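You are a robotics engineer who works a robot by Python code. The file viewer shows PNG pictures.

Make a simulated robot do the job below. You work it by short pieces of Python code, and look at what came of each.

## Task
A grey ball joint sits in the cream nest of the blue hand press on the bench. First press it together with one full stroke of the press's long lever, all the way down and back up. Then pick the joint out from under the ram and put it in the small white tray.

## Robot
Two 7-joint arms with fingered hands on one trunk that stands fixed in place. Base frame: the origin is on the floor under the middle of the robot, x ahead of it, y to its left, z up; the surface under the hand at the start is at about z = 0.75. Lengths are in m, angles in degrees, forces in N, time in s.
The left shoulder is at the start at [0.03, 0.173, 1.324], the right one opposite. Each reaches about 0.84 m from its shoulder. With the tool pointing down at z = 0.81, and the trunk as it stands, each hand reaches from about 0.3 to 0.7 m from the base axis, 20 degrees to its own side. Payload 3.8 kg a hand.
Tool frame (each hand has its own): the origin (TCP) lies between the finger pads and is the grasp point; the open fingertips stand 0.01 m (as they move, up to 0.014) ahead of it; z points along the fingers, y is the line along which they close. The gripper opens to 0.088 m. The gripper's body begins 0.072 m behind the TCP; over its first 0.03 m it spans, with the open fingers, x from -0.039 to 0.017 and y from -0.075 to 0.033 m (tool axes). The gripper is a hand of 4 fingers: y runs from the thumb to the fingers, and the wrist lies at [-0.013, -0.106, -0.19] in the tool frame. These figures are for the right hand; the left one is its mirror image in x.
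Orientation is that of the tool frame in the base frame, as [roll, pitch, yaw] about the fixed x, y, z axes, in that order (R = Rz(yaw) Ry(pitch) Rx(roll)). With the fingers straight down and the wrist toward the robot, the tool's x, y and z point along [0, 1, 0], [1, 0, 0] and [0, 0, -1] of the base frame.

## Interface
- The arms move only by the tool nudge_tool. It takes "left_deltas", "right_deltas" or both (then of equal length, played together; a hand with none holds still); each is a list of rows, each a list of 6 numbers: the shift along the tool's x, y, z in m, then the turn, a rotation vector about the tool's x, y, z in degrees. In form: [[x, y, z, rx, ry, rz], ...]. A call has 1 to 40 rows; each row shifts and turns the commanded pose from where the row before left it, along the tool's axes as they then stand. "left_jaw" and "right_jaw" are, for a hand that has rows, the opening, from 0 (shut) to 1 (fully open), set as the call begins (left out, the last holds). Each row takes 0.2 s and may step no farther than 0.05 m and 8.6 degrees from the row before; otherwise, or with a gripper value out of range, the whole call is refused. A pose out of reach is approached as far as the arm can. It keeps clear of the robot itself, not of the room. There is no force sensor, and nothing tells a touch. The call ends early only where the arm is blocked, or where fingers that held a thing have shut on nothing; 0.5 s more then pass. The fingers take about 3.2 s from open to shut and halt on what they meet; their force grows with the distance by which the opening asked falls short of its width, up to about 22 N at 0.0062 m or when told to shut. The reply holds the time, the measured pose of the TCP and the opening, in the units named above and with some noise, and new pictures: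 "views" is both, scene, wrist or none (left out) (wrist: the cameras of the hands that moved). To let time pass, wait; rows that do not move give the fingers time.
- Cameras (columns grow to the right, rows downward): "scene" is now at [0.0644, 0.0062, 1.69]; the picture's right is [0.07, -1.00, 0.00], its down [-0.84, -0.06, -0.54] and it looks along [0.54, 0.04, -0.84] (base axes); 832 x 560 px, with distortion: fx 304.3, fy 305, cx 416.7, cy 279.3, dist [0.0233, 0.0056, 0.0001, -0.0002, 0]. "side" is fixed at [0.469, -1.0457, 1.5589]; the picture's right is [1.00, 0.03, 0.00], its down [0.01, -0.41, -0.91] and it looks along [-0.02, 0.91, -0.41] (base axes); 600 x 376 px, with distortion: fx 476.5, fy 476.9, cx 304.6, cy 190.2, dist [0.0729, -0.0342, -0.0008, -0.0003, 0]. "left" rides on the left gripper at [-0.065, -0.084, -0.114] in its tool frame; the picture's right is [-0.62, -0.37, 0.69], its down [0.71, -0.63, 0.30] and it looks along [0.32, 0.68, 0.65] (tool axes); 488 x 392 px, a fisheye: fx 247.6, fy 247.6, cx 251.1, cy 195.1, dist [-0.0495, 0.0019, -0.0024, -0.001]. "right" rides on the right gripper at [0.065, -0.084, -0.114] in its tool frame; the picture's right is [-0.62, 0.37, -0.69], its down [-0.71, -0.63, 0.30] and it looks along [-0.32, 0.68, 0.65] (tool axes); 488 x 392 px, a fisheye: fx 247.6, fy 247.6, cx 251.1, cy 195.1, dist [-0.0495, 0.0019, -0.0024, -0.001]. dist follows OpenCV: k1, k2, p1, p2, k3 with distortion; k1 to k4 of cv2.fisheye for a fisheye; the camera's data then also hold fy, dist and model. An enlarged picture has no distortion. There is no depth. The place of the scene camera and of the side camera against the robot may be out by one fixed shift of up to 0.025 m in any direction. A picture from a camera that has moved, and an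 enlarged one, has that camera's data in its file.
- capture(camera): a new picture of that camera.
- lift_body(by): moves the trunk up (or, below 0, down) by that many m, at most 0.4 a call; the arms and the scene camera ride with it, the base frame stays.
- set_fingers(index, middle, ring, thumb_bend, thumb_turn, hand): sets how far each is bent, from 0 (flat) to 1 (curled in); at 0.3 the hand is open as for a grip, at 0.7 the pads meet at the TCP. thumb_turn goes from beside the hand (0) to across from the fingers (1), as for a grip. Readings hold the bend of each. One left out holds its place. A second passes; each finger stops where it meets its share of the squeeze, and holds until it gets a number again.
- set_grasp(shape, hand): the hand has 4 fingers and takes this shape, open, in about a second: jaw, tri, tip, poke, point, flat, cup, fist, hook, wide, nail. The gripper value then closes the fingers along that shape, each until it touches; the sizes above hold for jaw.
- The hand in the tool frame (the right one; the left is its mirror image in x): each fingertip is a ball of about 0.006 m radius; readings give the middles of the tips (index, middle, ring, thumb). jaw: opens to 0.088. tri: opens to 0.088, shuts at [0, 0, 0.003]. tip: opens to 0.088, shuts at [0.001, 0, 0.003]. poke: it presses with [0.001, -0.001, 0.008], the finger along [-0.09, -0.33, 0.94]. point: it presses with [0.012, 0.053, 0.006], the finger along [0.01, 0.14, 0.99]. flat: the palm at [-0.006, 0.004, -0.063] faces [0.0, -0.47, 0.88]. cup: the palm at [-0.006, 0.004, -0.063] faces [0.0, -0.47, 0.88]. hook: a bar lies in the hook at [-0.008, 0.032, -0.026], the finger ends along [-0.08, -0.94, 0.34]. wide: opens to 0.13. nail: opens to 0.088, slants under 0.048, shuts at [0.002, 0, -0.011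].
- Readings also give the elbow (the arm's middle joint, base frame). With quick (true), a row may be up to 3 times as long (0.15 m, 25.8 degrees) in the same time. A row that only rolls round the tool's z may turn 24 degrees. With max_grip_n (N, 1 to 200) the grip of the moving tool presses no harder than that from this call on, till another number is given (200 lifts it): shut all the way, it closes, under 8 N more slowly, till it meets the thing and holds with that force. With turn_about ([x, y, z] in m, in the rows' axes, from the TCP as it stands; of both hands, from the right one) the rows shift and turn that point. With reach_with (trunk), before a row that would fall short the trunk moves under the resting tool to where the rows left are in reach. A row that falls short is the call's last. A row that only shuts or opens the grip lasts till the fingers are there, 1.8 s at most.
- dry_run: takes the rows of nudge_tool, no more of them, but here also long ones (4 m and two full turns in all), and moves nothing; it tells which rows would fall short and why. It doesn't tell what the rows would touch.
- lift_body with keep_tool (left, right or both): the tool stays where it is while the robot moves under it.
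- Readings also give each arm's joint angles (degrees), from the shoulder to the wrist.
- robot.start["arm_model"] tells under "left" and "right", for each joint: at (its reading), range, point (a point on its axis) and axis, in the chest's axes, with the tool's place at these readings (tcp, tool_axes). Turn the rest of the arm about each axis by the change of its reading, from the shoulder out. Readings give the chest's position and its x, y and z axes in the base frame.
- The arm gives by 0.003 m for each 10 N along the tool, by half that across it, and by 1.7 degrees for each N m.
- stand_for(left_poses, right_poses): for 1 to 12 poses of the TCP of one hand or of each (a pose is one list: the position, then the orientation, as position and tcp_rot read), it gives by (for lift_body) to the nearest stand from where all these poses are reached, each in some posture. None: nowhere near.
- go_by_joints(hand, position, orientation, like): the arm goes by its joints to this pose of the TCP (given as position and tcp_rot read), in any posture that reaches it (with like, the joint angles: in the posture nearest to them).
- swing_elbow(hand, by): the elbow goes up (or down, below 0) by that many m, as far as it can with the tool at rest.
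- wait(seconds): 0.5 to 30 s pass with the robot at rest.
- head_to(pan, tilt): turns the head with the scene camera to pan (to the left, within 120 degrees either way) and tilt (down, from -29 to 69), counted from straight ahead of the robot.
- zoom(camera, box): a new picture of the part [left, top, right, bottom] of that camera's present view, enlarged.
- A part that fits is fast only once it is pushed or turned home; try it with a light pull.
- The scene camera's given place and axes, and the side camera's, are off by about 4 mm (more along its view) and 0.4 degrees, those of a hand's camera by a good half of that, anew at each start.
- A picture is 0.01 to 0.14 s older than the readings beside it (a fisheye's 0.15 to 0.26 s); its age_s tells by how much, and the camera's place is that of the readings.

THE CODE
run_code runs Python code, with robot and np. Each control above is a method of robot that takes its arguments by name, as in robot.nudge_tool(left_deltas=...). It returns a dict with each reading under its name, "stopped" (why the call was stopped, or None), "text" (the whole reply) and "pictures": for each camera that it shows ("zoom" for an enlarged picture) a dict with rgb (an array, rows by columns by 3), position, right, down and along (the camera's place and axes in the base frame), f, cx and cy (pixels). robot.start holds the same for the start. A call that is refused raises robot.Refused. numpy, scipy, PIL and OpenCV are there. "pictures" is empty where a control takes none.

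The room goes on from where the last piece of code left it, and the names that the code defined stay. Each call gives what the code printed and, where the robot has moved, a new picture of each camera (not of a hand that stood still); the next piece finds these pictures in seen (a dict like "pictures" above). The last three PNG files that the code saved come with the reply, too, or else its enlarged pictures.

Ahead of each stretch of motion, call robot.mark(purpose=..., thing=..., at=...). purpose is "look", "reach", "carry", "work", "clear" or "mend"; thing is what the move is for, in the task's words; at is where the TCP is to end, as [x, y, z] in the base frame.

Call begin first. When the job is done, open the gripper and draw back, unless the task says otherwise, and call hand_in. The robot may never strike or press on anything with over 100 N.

Request:
begin()

```text
The code runs in /workdir/runs/start0.
time_s: 0.0
left_position: [0.503, 0.1934, 1.3895]
left_tcp_rot: [-180.0, -0.1, 90.0]
left_grip_width: 0.0878
left_shape: jaw
left_bend: [0.3, 0.3, 0.3, 0.3, 0.97]
left_fingertips: [[-0.0051, 0.0496, 0.0017], [0.0084, 0.0498, 0.0036], [0.0229, 0.0502, 0.0001], [0.0001, -0.0503, 0.0009]]
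left_joint angles: [-7.9, 8.0, 1.1, 101.0, -34.7, 40.0, 22.9]
left_elbow: [0.1101, 0.2704, 1.6219]
right_position: [0.4819, -0.183, 1.3413]
right_tcp_rot: [-179.9, 0.0, 89.9]
right_grip_width: 0.0878
right_shape: jaw
right_bend: [0.3, 0.3, 0.3, 0.3, 0.97]
right_fingertips: [[0.0054, 0.0484, 0.0018], [-0.009, 0.0499, 0.0036], [-0.0232, 0.0499, -0.0002], [-0.0004, -0.0496, 0.001]]
right_joint angles: [-17.7, 6.9, -10.2, 112.4, -40.9, 30.8, 31.3]
right_elbow: [0.1018, -0.2645, 1.6247]
trunk travel left (down, up): [-0.331, 0.259]
chest position: [-0.0, 0.0002, 1.3241]
chest axes: [[1.0, -0.0002, -0.0002], [0.0002, 1.0, 0.0], [0.0002, 0.0, 1.0]]
head pan, tilt: [4.2, 57.0]
at 0 s; pictures: scene, right, left, side
```

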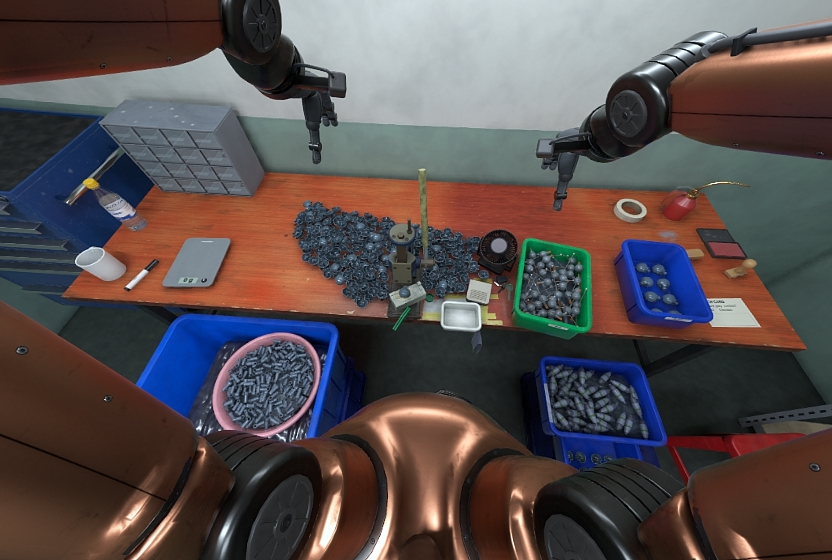

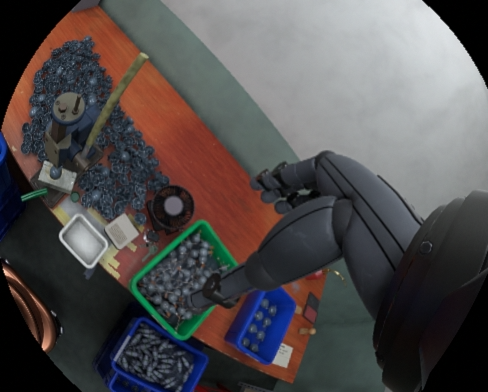

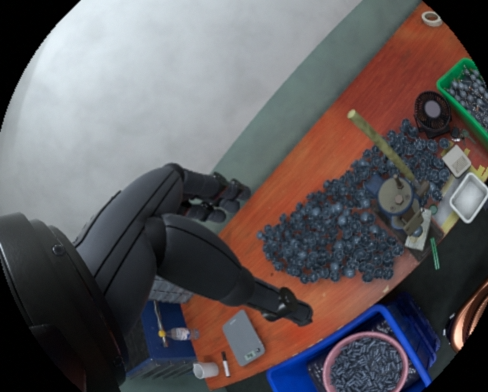

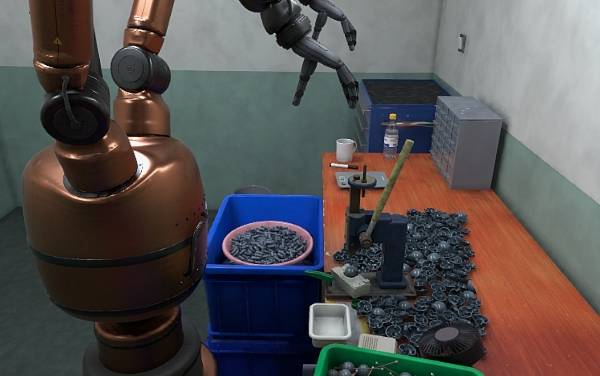

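```python
from PIL import Image
import json
Z={}
def zoom(cam,box,name):
    r=robot.zoom(camera=cam,box=box)
    p=r['pictures']['zoom']; Z[name]=p
    Image.fromarray(p['rgb']).save(name+'.png')
    print(name,p['rgb'].shape,{k:v for k,v in p.items() if k!='rgb'})
    return p
zoom('scene',[340,160,520,350],'s1')
zoom('side',[290,130,450,350],'d1')
zoom('side',[310,220,410,310],'d2')
print(robot.start.keys())
print(json.dumps(robot.start['arm_model'],default=str))
for k,p in robot.start['pictures'].items(): print(k,{a:b for a,b in p.items() if a!='rgb'})
```

```text
s1 (563, 832, 3) {'position': array([0.0644, 0.0062, 1.69  ]), 'right': array([ 0.0733, -0.9973,  0.    ]), 'down': array([-0.8368, -0.0615, -0.5441]), 'along': array([ 0.5426,  0.0399, -0.839 ]), 'f': 906.5, 'cx': 376.5, 'cy': 353.2, 'age_s': 0.087}
d1 (377, 600, 3) {'position': array([ 0.469 , -1.0457,  1.5589]), 'right': array([0.9997, 0.0251, 0.    ]), 'down': array([ 0.0102, -0.4051, -0.9142]), 'along': array([-0.0229,  0.9139, -0.4052]), 'f': 820.8, 'cx': 188.1, 'cy': 103.4, 'age_s': 0.105}
d2 (377, 600, 3) {'position': array([ 0.469 , -1.0457,  1.5589]), 'right': array([0.9997, 0.0251, 0.    ]), 'down': array([ 0.0102, -0.4051, -0.9142]), 'along': array([-0.0229,  0.9139, -0.4052]), 'f': 2005.1, 'cx': 67.7, 'cy': -125.2, 'age_s': 0.105}
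dict_keys(['stopped', 'text', 'time_s', 'left_position', 'left_tcp_rot', 'left_grip_width', 'left_shape', 'left_bend', 'left_fingertips', 'left_joint angles', 'left_elbow', 'right_position', 'right_tcp_rot', 'right_grip_width', 'right_shape', 'right_bend', 'right_fingertips', 'right_joint angles', 'right_elbow', 'trunk travel left (down, up)', 'chest position', 'chest axes', 'head pan, tilt', 'pictures', 'arm_model'])
{"left": {"at": [-7.86, 7.99, 1.11, 101.03, -34.71, 40.02, 22.95], "range": [[-129.0, 129.0], [-84.0, 118.0], [-147.0, 147.0], [2.0, 147.0], [-164.0, 164.0], [-115.0, 115.0], [-172.0, 172.0]], "point": [[0.0297, 0.1192, -0.1483], [0.0297, 0.1734, 0.0003], [0.043, 0.2046, 0.0909], [0.1087, 0.2703, 0.2996], [0.2091, 0.2563, 0.3074], [0.398, 0.2055, 0.2558], [0.4402, 0.2055, 0.1999]], "axis": [[-0.0002, 0.3429, 0.9394], [0.1369, 0.9305, -0.3396], [-0.1374, -0.3217, -0.9368], [0.1559, 0.927, -0.3412], [-0.9338, 0.251, 0.2551], [0.3116, 0.9208, 0.2347], [-0.602, 0.0002, 0.7985]], "slides": [false, false, false, false, false, false, false], "tcp": [0.504, 0.1929, 0.066], "tool_axes": [[0.0003, 1.0, 0.0], [1.0, -0.0003, 0.0002], [0.0002, 0.0, -1.0]]}, "right": {"at": [-17.74, 6.91, -10.18, 112.42, -40.86, 30.84, 31.35], "range": [[-129.0, 129.0], [-84.0, 118.0], [-147.0, 147.0], [2.0, 147.0], [-164.0, 164.0], [-115.0, 115.0], [-172.0, 172.0]], "point": [[0.0297, -0.1192, -0.1483], [0.0297, -0.1735, 0.0003], [0.0408, -0.203, 0.0917], [0.1015, -0.2664, 0.3026], [0.2011, -0.2488, 0.2925], [0.3765, -0.1949, 0.2071], [0.4186, -0.1949, 0.1512]], "axis": [[0.0002, 0.3429, -0.9394], [-0.3047, 0.8947, 0.3265], [0.1144, -0.306, 0.9452], [-0.1328, 0.9381, 0.3198], [0.8665, 0.2665, -0.4221], [-0.4152, 0.8541, -0.3132], [0.602, -0.0001, -0.7985]], "slides": [false, false, false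, false, false, false, false], "tcp": [0.4824, -0.1823, 0.0173], "tool_axes": [[0.0002, 1.0, 0.0], [1.0, -0.0002, 0.0002], [0.0002, 0.0, -1.0]]}}
scene {'position': array([0.0644, 0.0062, 1.69  ]), 'right': array([ 0.0733, -0.9973,  0.    ]), 'down': array([-0.8368, -0.0615, -0.5441]), 'along': array([ 0.5426,  0.0399, -0.839 ]), 'f': 304.3, 'cx': 416.7, 'cy': 279.3, 'fy': 305.0, 'dist': array([ 0.0233,  0.0056,  0.0001, -0.0002,  0.    ]), 'model': 'radial', 'age_s': 0.087}
right {'position': array([ 0.3995, -0.1174,  1.455 ]), 'right': array([ 0.3679, -0.6202,  0.6929]), 'down': array([-0.6314, -0.7136, -0.3035]), 'along': array([ 0.6826, -0.3259, -0.654 ]), 'f': 247.6, 'cx': 251.1, 'cy': 195.1, 'fy': 247.6, 'dist': array([-0.0495,  0.0019, -0.0024, -0.001 ]), 'model': 'fisheye', 'age_s': 0.185}
left {'position': array([0.4217, 0.1301, 1.5021]), 'right': array([-0.3696, -0.6181, -0.6938]), 'down': array([-0.629 ,  0.716 , -0.3027]), 'along': array([ 0.6839,  0.3245, -0.6534]), 'f': 247.6, 'cx': 251.1, 'cy': 195.1, 'fy': 247.6, 'dist': array([-0.0495,  0.0019, -0.0024, -0.001 ]), 'model': 'fisheye', 'age_s': 0.21}
side {'position': array([ 0.469 , -1.0457,  1.5589]), 'right': array([0.9997, 0.0251, 0.    ]), 'down': array([ 0.0102, -0.4051, -0.9142]), 'along': array([-0.0229,  0.9139, -0.4052]), 'f': 476.5, 'cx': 304.6, 'cy': 190.2, 'fy': 476.9, 'dist': array([ 0.0729, -0.0342, -0.0008, -0.0003,  0.    ]), 'model': 'radial', 'age_s': 0.105}
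at 0 s; pictures: s1.png, d1.png, d2.png
```

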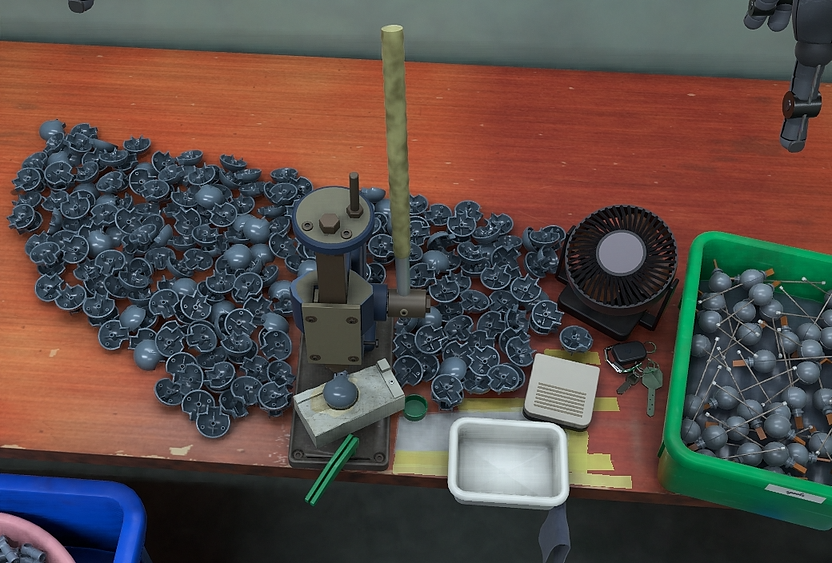

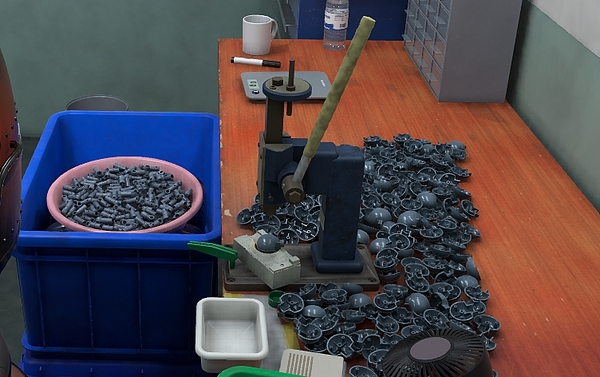

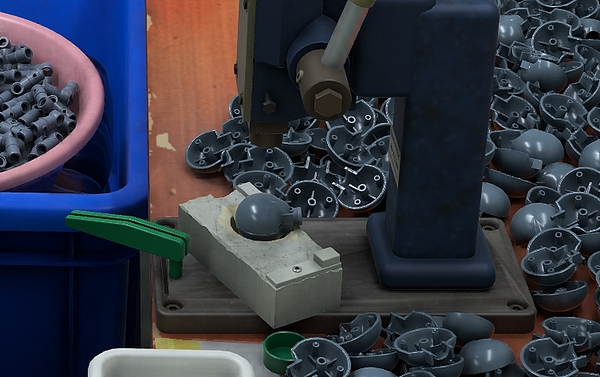

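```python
zoom('scene',[380,260,450,335],'s2')
zoom('scene',[385,205,455,280],'s3')
zoom('side',[330,130,430,260],'d3')
```

```text
s2 (563, 832, 3) {'position': array([0.0644, 0.0062, 1.69  ]), 'right': array([ 0.0733, -0.9973,  0.    ]), 'down': array([-0.8368, -0.0615, -0.5441]), 'along': array([ 0.5426,  0.0399, -0.839 ]), 'f': 2291.9, 'cx': 428.6, 'cy': 144.9, 'age_s': 0.087}
s3 (563, 832, 3) {'position': array([0.0644, 0.0062, 1.69  ]), 'right': array([ 0.0733, -0.9973,  0.    ]), 'down': array([-0.8368, -0.0615, -0.5441]), 'along': array([ 0.5426,  0.0399, -0.839 ]), 'f': 2294.3, 'cx': 391.0, 'cy': 557.7, 'age_s': 0.087}
d3 (377, 600, 3) {'position': array([ 0.469 , -1.0457,  1.5589]), 'right': array([0.9997, 0.0251, 0.    ]), 'down': array([ 0.0102, -0.4051, -0.9142]), 'along': array([-0.0229,  0.9139, -0.4052]), 'f': 1383.7, 'cx': 81.9, 'cy': 174.2, 'age_s': 0.105}
at 0 s; pictures: s2.png, s3.png, d3.png
```

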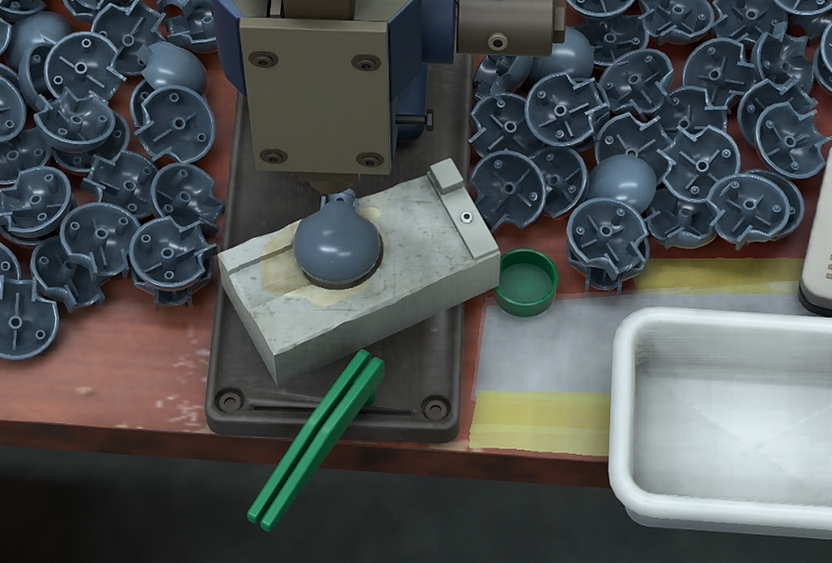

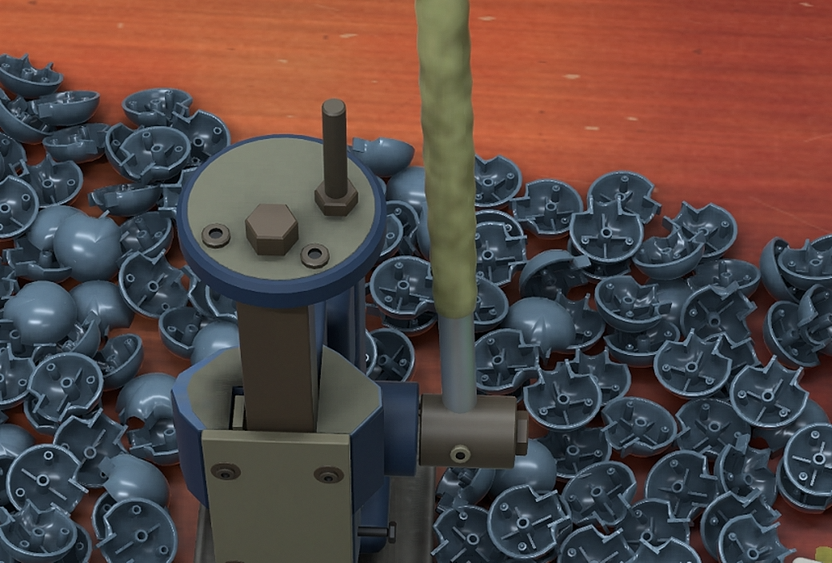

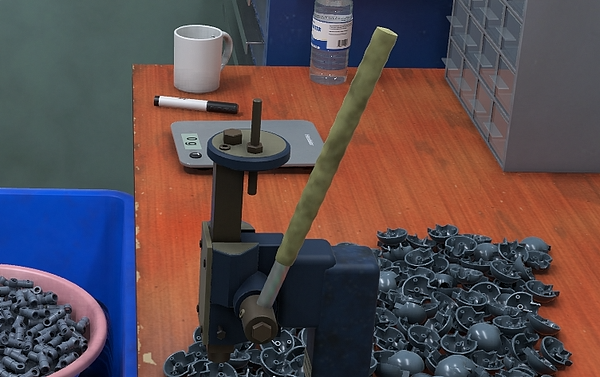

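```python
import cv2
from scipy.spatial.transform import Rotation as Rot
def ray(p,uv):
    if isinstance(p,str): p=Z[p]
    u,v=uv
    m=p.get('model')
    if m is None:
        x=(u-p['cx'])/p['f']; y=(v-p['cy'])/p.get('fy',p['f'])
    else:
        K=np.array([[p['f'],0,p['cx']],[0,p['fy'],p['cy']],[0,0,1.]])
        pt=np.array([[[u,v]]],float)
        x,y=(cv2.fisheye.undistortPoints(pt,K,np.array(p['dist'],float)) if m=='fisheye' else cv2.undistortPoints(pt,K,np.array(p['dist'],float)))[0,0]
    d=x*np.array(p['right'])+y*np.array(p['down'])+np.array(p['along'])
    return np.array(p['position'],float),d/np.linalg.norm(d)
def tri(*obs):
    A=np.zeros((3,3));b=np.zeros(3);rs=[ray(*o) for o in obs]
    for o,d in rs:
        M=np.eye(3)-np.outer(d,d);A+=M;b+=M@o
    X=np.linalg.solve(A,b)
    return X.round(4),[round(float(np.linalg.norm(np.cross(X-o,d))),4) for o,d in rs]
def proj(p,X):
    if isinstance(p,str): p=Z[p]
    X=np.atleast_2d(X)-np.array(p['position'])
    c=np.stack([X@p['right'],X@p['down'],X@p['along']],1)
    m=p.get('model')
    if m is None:
        return np.stack([c[:,0]/c[:,2]*p['f']+p['cx'],c[:,1]/c[:,2]*p.get('fy',p['f'])+p['cy']],1)
    K=np.array([[p['f'],0,p['cx']],[0,p['fy'],p['cy']],[0,0,1.]])
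    if m=='fisheye':
        return cv2.fisheye.projectPoints(c[None].astype(float),np.zeros(3),np.zeros(3),K,np.array(p['dist'],float))[0][0]
    return cv2.projectPoints(c.astype(float),np.zeros(3),np.zeros(3),K,np.array(p['dist'],float))[0][:,0]
def onz(p,uv,z):
    o,d=ray(p,uv); return (o+d*(z-o[2])/d[2]).round(4)
print('lever top',tri(('s1',(392,28)),('d3',(386,31))))
print('lever base',tri(('s3',(459,405)),('d3',(264,305))))
print('hub end',tri(('s3',(526,435)),('d2',(328,103))))
print('ball',tri(('s2',(337,243)),('d2',(261,217))))
print('screw',tri(('s3',(334,105)),('d3',(257,101))))
print('hex',tri(('s3',(272,222)),('d3',(232,133))))
print('base screw FR',tri(('s2',(435,407)),('d2',(173,305))))
print('base screw FL',tri(('s2',(230,401)),('d2',(167,225))))
zoom('right',[20,40,170,210],'r1')
zoom('left',[335,100,488,280],'l1')
zoom('right',[20,140,120,280],'r2')
```

```text
lever top (array([0.691 , 0.0394, 1.2098]), [0.0018, 0.0018])
lever base (array([0.6036, 0.0187, 0.9653]), [0.0024, 0.0024])
hub end (array([ 0.5994, -0.0084,  0.954 ]), [0.0022, 0.0022])
ball (array([0.5723, 0.0834, 0.8135]), [0.0038, 0.0038])
screw (array([0.5925, 0.0634, 1.1391]), [0.0025, 0.0025])
hex (array([0.5743, 0.0836, 1.101 ]), [0.0023, 0.0023])
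base screw FR (array([0.5137, 0.0356, 0.7763]), [0.0038, 0.0038])
base screw FL (array([0.5108, 0.1265, 0.7766]), [0.0029, 0.0029])
r1 (488, 488, 3) {'position': array([ 0.3995, -0.1174,  1.455 ]), 'right': array([ 0.3679, -0.6202,  0.6929]), 'down': array([-0.6314, -0.7136, -0.3035]), 'along': array([ 0.6826, -0.3259, -0.654 ]), 'f': 217.8, 'cx': 466.8, 'cy': 466.8, 'age_s': 0.185}
l1 (488, 488, 3) {'position': array([0.4217, 0.1301, 1.5021]), 'right': array([-0.3696, -0.6181, -0.6938]), 'down': array([-0.629 ,  0.716 , -0.3027]), 'along': array([ 0.6839,  0.3245, -0.6534]), 'f': 331.1, 'cx': -117.6, 'cy': 260.1, 'age_s': 0.21}
r2 (488, 488, 3) {'position': array([ 0.3995, -0.1174,  1.455 ]), 'right': array([ 0.3679, -0.6202,  0.6929]), 'down': array([-0.6314, -0.7136, -0.3035]), 'along': array([ 0.6826, -0.3259, -0.654 ]), 'f': 460.4, 'cx': 762.4, 'cy': 189.2, 'age_s': 0.185}
at 0 s; pictures: r1.png, l1.png, r2.png
```

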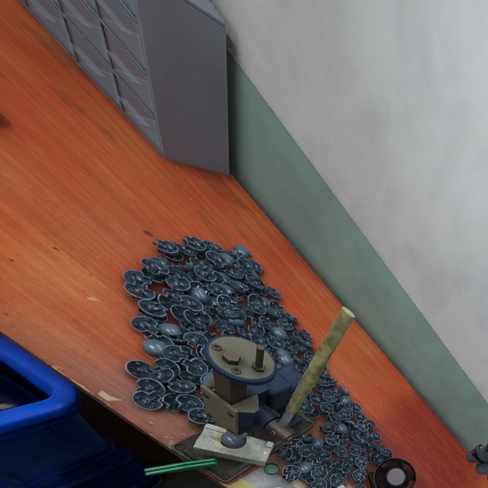

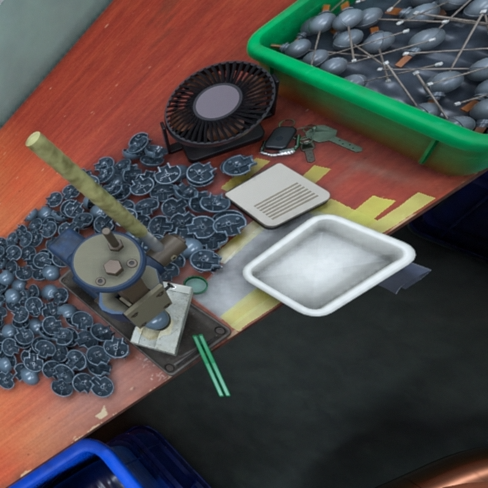

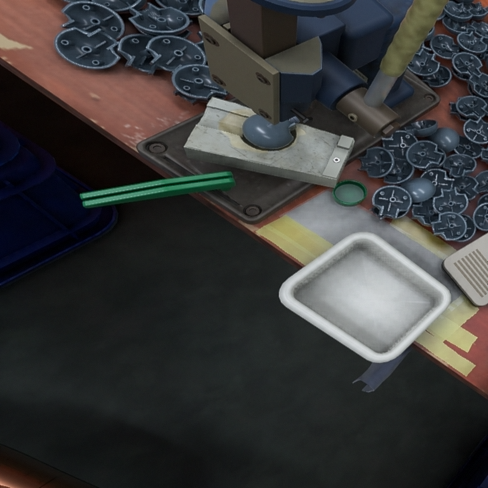

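```python
S0=robot.start['pictures']
def zoomat(cam,X,half,name,ref=None):
    p=(ref or S0)[cam]
    u,v=proj(p,X)[0]
    H,W=p['rgb'].shape[:2]
    hx=half*(W/H if cam in('scene','side') else 1)
    box=[max(0,u-hx),max(0,v-half),min(W,u+hx),min(H,v+half)]
    r=robot.zoom(camera=cam,box=[int(round(b)) for b in box])
    q=r['pictures']['zoom'];Z[name]=q
    return q
def sheet(names,fn,scale=1):
    ims=[Image.fromarray(Z[n]['rgb']) for n in names]
    if scale!=1: ims=[i.resize((i.width*scale,i.height*scale),Image.LANCZOS) for i in ims]
    W=sum(i.width for i in ims);H=max(i.height for i in ims)
    o=Image.new('RGB',(W,H));x=0
    for i in ims:o.paste(i,(x,0));x+=i.width
    o.save(fn)
for cam in('right','left'):
    c=cam[0]
    zoomat(cam,[0.55,0.07,0.80],25,c+'A')
    zoomat(cam,[0.59,0.05,1.03],35,c+'B')
    zoomat(cam,[0.691,0.039,1.19],25,c+'C')
    sheet([c+'A',c+'B',c+'C'],c+'_sheet.png')
```

```text
at 0 s; pictures: r_sheet.png, l_sheet.png
```

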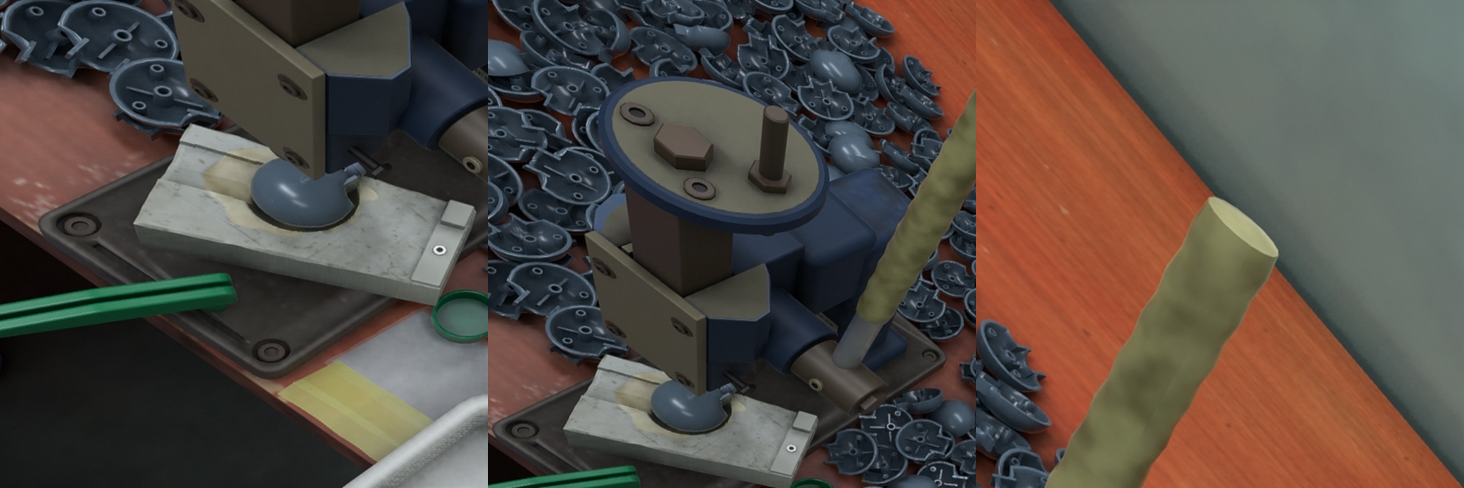

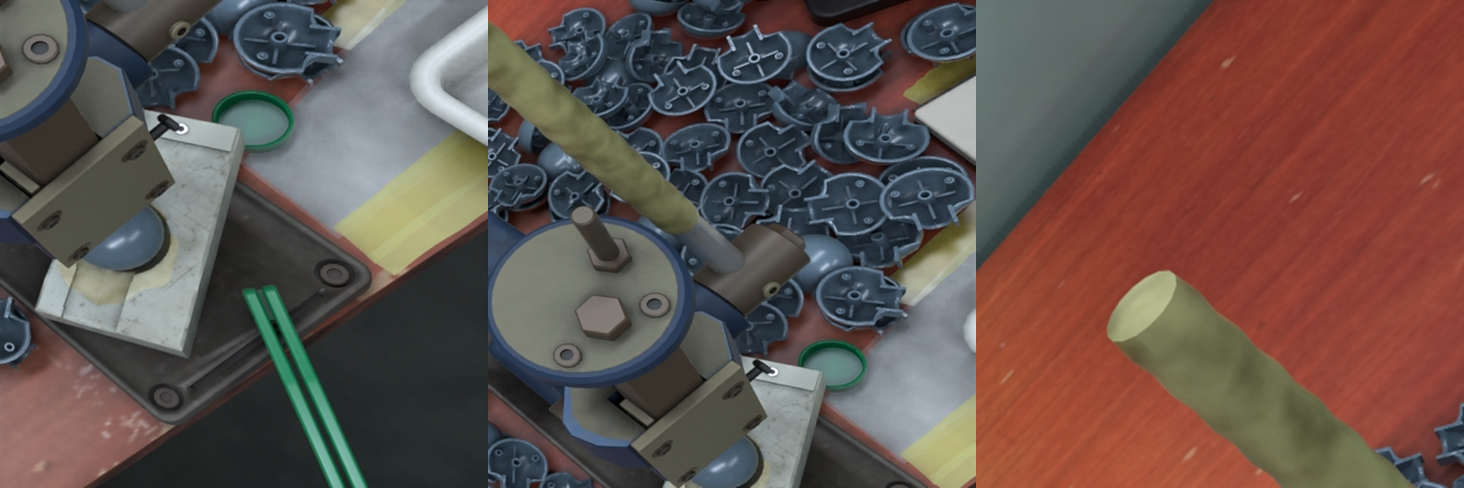

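```python
from scipy.optimize import least_squares
zoomat('scene',[0.691,0.039,1.19],20,'sC'); zoomat('side',[0.691,0.039,1.19],20,'dC'); zoomat('side',[0.6,0.0,0.96],25,'dH')
sheet(['sC','dC'],'c.png'); sheet(['dH'],'h.png',2)
F={
'FR':[('s2',(435,407)),('d2',(173,305)),('rA',(270,350)),('lA',(333,272))],
'FL':[('s2',(230,401)),('d2',(167,225)),('rA',(79,225)),('lA',(165,397))],
'nestscrew':[('s2',(466,217)),('d2',(296,268)),('rA',(439,250)),('lA',(181,129))],
'stop':[('s3',(334,105)),('d3',(257,101)),('rB',(288,113)),('lB',(95,215))],
'hex':[('s3',(272,222)),('d3',(232,133)),('rB',(195,141)),('lB',(113,314))],
'top':[('s1',(392,28)),('d3',(386,31)),('rC',(268,227)),('lC',(166,306))],
'set':[('s3',(460,454)),('rB',(327,384)),('lB',(284,289))],
'w1':[('s3',(215,234)),('rB',(149,113)),('lB',(79,355))],
'w2':[('s3',(314,254)),('rB',(211,187)),('lB',(166,304)),('d3',(225,147))],
'BR':[('d2',(517,305)),('rB',(442,356))],
}
for k,o in F.items():
    a=[x for x in o if x[0][0] in 'sd'];b=[x for x in o if x[0][0] in 'rl']
    print(k,tri(*a) if len(a)>1 else None,tri(*b) if len(b)>1 else None)
```

```text
FR (array([0.5137, 0.0356, 0.7763]), [0.0038, 0.0038]) (array([0.5187, 0.0474, 0.7401]), [0.0034, 0.0034])
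FL (array([0.5108, 0.1265, 0.7766]), [0.0029, 0.0029]) (array([0.5154, 0.1418, 0.7376]), [0.0034, 0.0034])
nestscrew (array([0.5909, 0.0275, 0.8122]), [0.0036, 0.0036]) (array([0.598 , 0.0388, 0.7784]), [0.0039, 0.0039])
stop (array([0.5925, 0.0634, 1.1391]), [0.0025, 0.0025]) (array([0.5962, 0.0747, 1.1193]), [0.003, 0.003])
hex (array([0.5743, 0.0836, 1.101 ]), [0.0023, 0.0023]) (array([0.5784, 0.0956, 1.0799]), [0.0029, 0.0029])
top (array([0.691 , 0.0394, 1.2098]), [0.0018, 0.0018]) (array([0.6962, 0.0497, 1.1916]), [0.0031, 0.0031])
set None (array([0.5896, 0.0276, 0.9327]), [0.0035, 0.0035])
w1 None (array([0.5776, 0.1154, 1.0719]), [0.003, 0.003])
w2 (array([0.5675, 0.0689, 1.0937]), [0.0023, 0.0023]) (array([0.5711, 0.0803, 1.0724]), [0.003, 0.003])
BR None None
at 0 s; pictures: c.png, h.png
```

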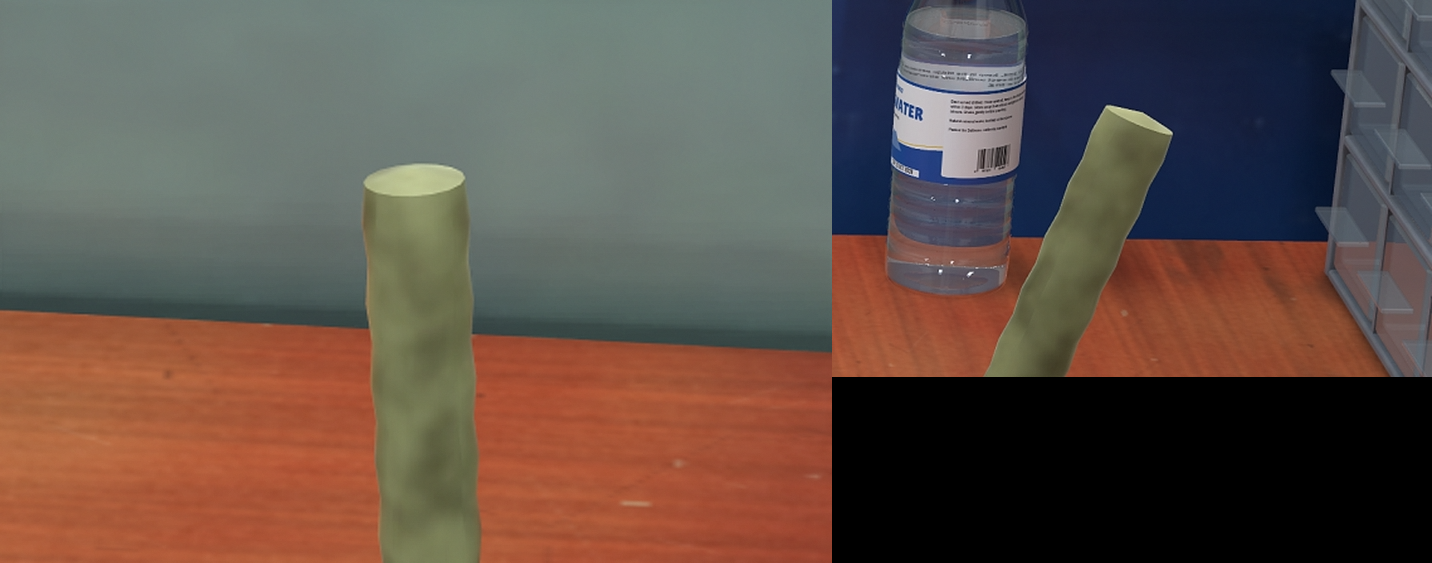

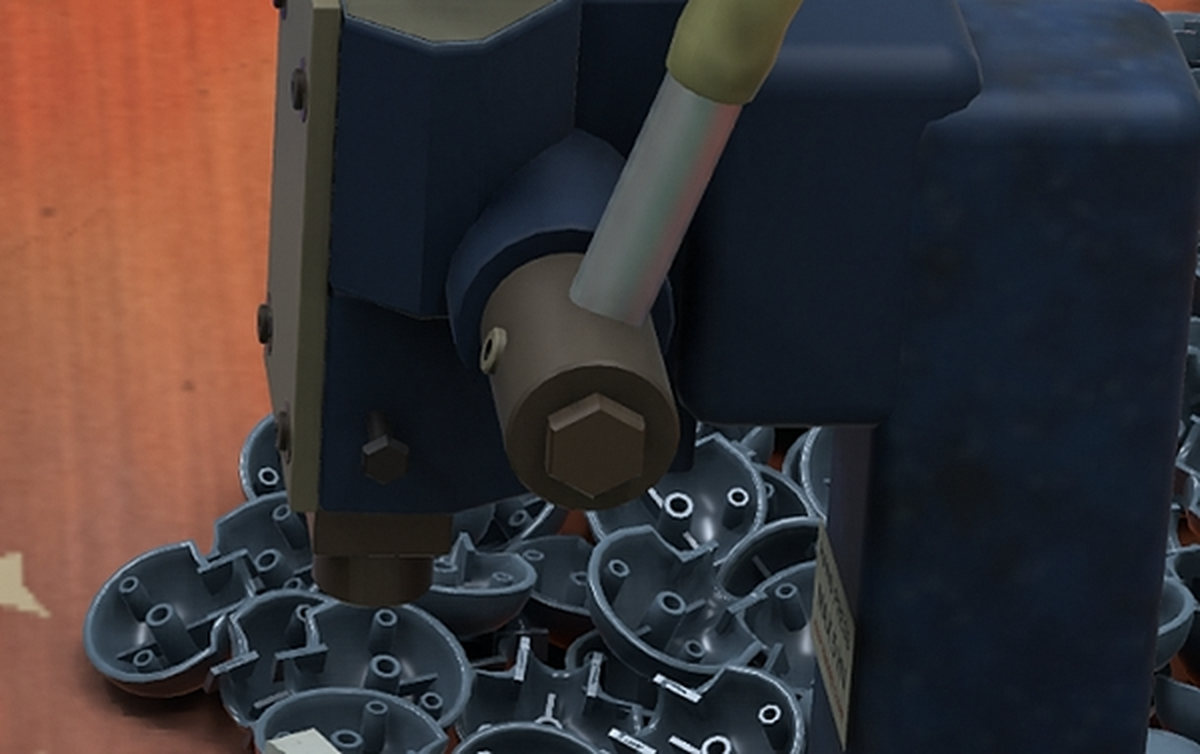

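```python
st=robot.start
def Rm(rpy): return Rot.from_euler('xyz',rpy,degrees=True).as_matrix()
def tips(st,h): return np.array(st[h+'_position'])+np.array(st[h+'_fingertips'])@Rm(st[h+'_tcp_rot']).T
from PIL import ImageDraw
def overlay(name,pts,col=(255,0,0),r=3,im=None):
    im=im or Image.fromarray(Z[name]['rgb']).copy();d=ImageDraw.Draw(im)
    for u,v in proj(name,np.array(pts)): d.ellipse([u-r,v-r,u+r,v+r],outline=col)
    return im
def cat(ims,fn):
    W=sum(i.width for i in ims);H=max(i.height for i in ims)
    o=Image.new('RGB',(W,H));x=0
    for i in ims:o.paste(i,(x,0));x+=i.width
    o.save(fn)
zoomat('side',st['right_position'],45,'dRH')
zoomat('scene',st['right_position'],45,'sRH')
zoomat('scene',st['left_position'],45,'sLH')
zoomat('side',st['left_position'],45,'dLH')
T=np.vstack([tips(st,'right'),tips(st,'left')])
cat([overlay('dRH',T),overlay('dLH',T)],'a.png');cat([overlay('sRH',T),overlay('sLH',T)],'b.png')
for n in['dRH','dLH','sRH','sLH']:print(n,proj(n,T).round(0).tolist(),Z[n]['f'])
```

```text
dRH [[410.0, 190.0], [415.0, 202.0], [418.0, 202.0], [186.0, 189.0], [413.0, -43.0], [412.0, -43.0], [411.0, -52.0], [245.0, -46.0]] 2004.5
dLH [[381.0, 422.0], [386.0, 435.0], [389.0, 434.0], [157.0, 422.0], [384.0, 189.0], [383.0, 189.0], [382.0, 180.0], [216.0, 186.0]] 2010.1
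sRH [[369.0, 166.0], [418.0, 170.0], [474.0, 161.0], [449.0, 414.0], [-933.0, -98.0], [-980.0, -94.0], [-1035.0, -109.0], [-1046.0, 131.0]] 1914.0
sLH [[1786.0, 439.0], [1835.0, 443.0], [1891.0, 435.0], [1866.0, 688.0], [479.0, 175.0], [432.0, 179.0], [377.0, 163.0], [366.0, 404.0]] 1921.0
at 0 s; pictures: a.png, b.png
```

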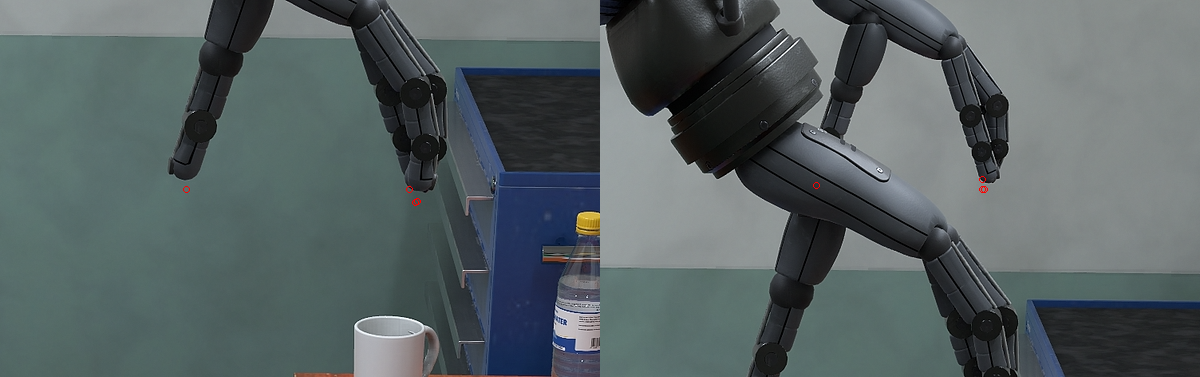

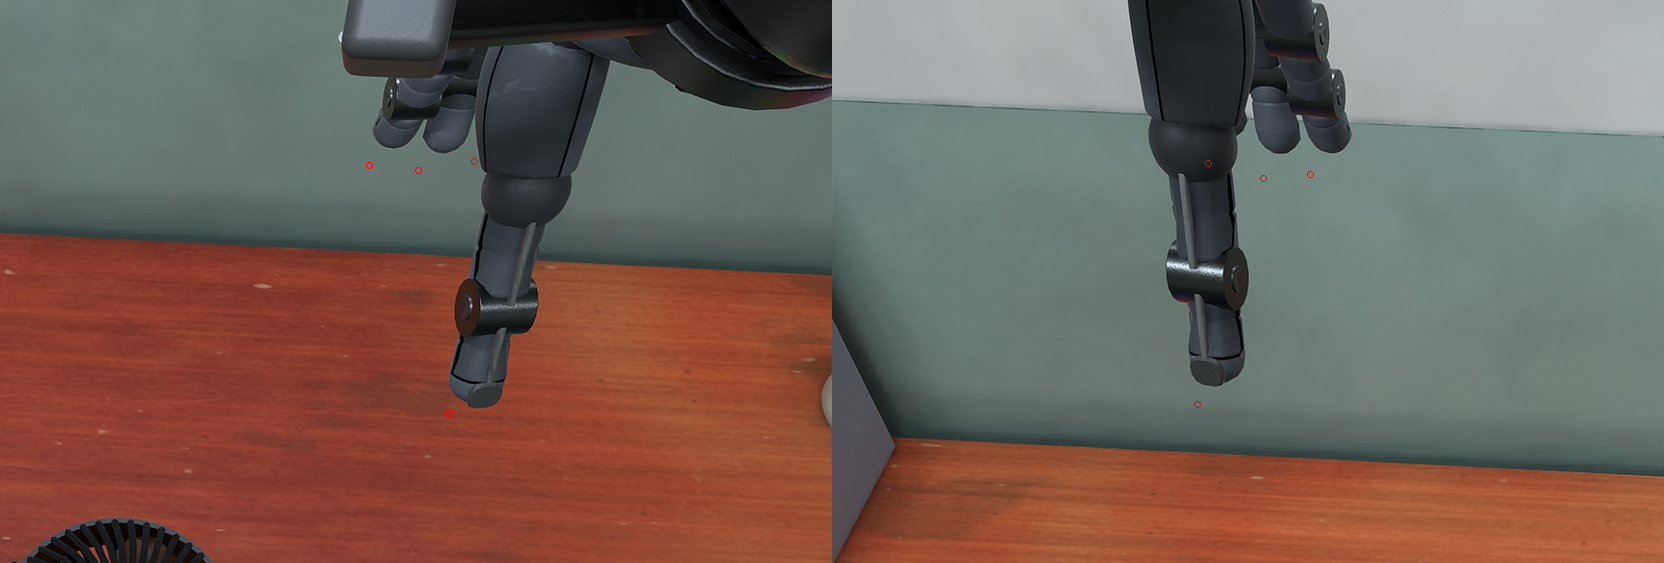

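```python
TR,TL=tips(st,'right'),tips(st,'left')
KN=[('dRH',(184,166),TR[3]),('dRH',(423,178),TR[2]),('dLH',(388,171),TL[0]),
    ('sRH',(393,130),TR[0]),('sRH',(445,133),TR[1]),('sRH',(477,380),TR[3]),
    ('sLH',(499,134),TL[0]),('sLH',(447,135),TL[1]),('sLH',(385,362),TL[3])]
F['top']=[('sC',(414,180)),('dC',(307,120)),('rC',(268,227)),('lC',(166,306))]
F['set'].append(('dH',(246,175)))
F['hubend']=[('s3',(527,435)),('dH',(298,226)),('rB',(383,404))]
F['sidebolt']=[('s2',(432,119)),('dH',(192,231)),('rA',(368,160))]
F['p1']=[('s2',(366,62)),('rA',(291,87)),('lA',(135,150)),('dH',(149,44))]
F['p2']=[('s2',(370,160)),('rA',(294,157)),('lA',(158,191)),('dH',(141,216))]
F['p3']=[('s2',(273,157)),('rA',(203,90)),('lA',(82,254)),('dH',(132,162))]
CI={'s':0,'d':1,'r':2,'l':3}
def corr(p,c,x):
    if isinstance(p,str): p=Z[p]
    i=CI[c];q=dict(p)
    R=np.stack([p['right'],p['down'],p['along']],1).astype(float)
    R2=R@Rot.from_rotvec(x[6*i+3:6*i+6]).as_matrix()
    q['position']=np.array(p['position'])+R@x[6*i:6*i+3]+(x[24:27] if i<2 else 0)
    q['right'],q['down'],q['along']=R2.T
    return q
def bundle():
    keys=list(F)
    def res(x):
        r=[]
        for i in range(4):
            sp,sr=(0.003,0.3) if i<2 else (0.0017,0.17)
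            r+=list(x[6*i:6*i+3]/np.array([sp,sp,sp*1.6]))+list(x[6*i+3:6*i+6]/np.radians(sr))
        r+=list(x[24:27]/0.013)
        for j,k in enumerate(keys):
            X=x[27+3*j:30+3*j]
            for n,uv in F[k]:
                o,d=ray(corr(n,n[0],x),uv); r+=list(np.cross(X-o,d)/0.0008)
        for n,uv,X in KN:
            o,d=ray(corr(n,n[0],x),uv); r+=list(np.cross(X-o,d)/0.0018)
        return np.array(r)
    x0=np.concatenate([np.zeros(27)]+[tri(*F[k])[0] for k in keys])
    s=least_squares(res,x0,loss='soft_l1',x_scale=0.001)
    C=np.linalg.inv(s.jac.T@s.jac);sd=np.sqrt(np.diag(C))
    x=s.x
    for c,i in CI.items(): print(c,(x[6*i:6*i+3]*1000).round(1),np.degrees(x[6*i+3:6*i+6]).round(2))
    print('shift',x[24:27].round(4),'cost',s.cost)
    P={}
    for j,k in enumerate(keys):
        P[k]=x[27+3*j:30+3*j];print(k,P[k].round(4),(sd[27+3*j:30+3*j]*1000).round(1),tri(*[(corr(n,n[0],x),uv) for n,uv in F[k]])[1])
    return x[:27],P
XC,P=bundle()
def C(n): return corr(n,n[0],XC)
def ctri(*obs): return tri(*[(C(n),uv) for n,uv in obs])
```

```text
s [ 0.3  1.  -1.5] [-0.07 -0.16 -0.12]
d [1.  0.1 1.7] [-0.1   0.22 -0.28]
r [ 0.5  2.2 -1.8] [-0.06 -0.17  0.07]
l [-0.1 -4.2 -2. ] [ 0.13  0.12 -0.17]
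shift [-0.0037  0.0042 -0.009 ] cost 22.159014427920262
FR [0.5147 0.0431 0.7605] [2.1 1.8 4.3] [0.0003, 0.0003, 0.0003, 0.0004]
FL [0.5116 0.1349 0.7599] [2.1 2.1 4.6] [0.0007, 0.0011, 0.0009, 0.0003]
nestscrew [0.5924 0.0349 0.797 ] [2.2 1.7 4. ] [0.0003, 0.0003, 0.0005, 0.0001]
stop [0.593  0.0707 1.126 ] [1.7 1.2 2. ] [0.0006, 0.0005, 0.0002, 0.0001]
hex [0.5751 0.0912 1.0875] [1.7 1.3 2.1] [0.0001, 0.0003, 0.0002, 0.0002]
top [0.6923 0.0465 1.197 ] [1.9 1.2 1.7] [0.0001, 0.0004, 0.0002, 0.0004]
set [0.5855 0.024  0.944 ] [1.9 1.4 2.9] [0.0001, 0.0002, 0.0002, 0.0001]
w1 [0.5743 0.1108 1.0802] [1.9 1.4 2.6] [0.0003, 0.0002, 0.0001]
w2 [0.568  0.0761 1.0803] [1.6 1.3 2.2] [0.0001, 0.0001, 0.0001, 0.0001]
BR [0.7392 0.0505 0.7602] [2.9 2.2 4.5] [0.0003, 0.0003]
hubend [ 0.6006 -0.0011  0.939 ] [2.  1.6 3. ] [0.0009, 0.0004, 0.001]
sidebolt [0.5709 0.0499 0.907 ] [2.  1.9 3.3] [0.0031, 0.0014, 0.0039]
p1 [0.5549 0.0726 0.9679] [1.8 1.5 2.8] [0.0003, 0.0002, 0.0003, 0.0004]
p2 [0.5549 0.073  0.8986] [1.9 1.6 3.3] [0.0001, 0.0004, 0.0002, 0.0004]
p3 [0.5535 0.112  0.8984] [1.9 1.7 3.4] [0.0003, 0.0006, 0.0005, 0.0001]
at 0 s; pictures: none, as the robot has not moved
```

```python
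zoomat('side',[0.565,0.083,0.83],28,'dN'); sheet(['dN'],'a.png',2)
zoomat('scene',[0.572,0.083,0.815],18,'sN'); sheet(['sN'],'b.png',1)
zoomat('side',[0.52,0.0,0.80],50,'dT'); sheet(['dT'],'c.png',2)
print(Z['dN']['f'],Z['sN']['f'],Z['dT']['f'])
```

```text
3217.4 4691.8 1793.5
at 0 s; pictures: a.png, b.png, c.png
```

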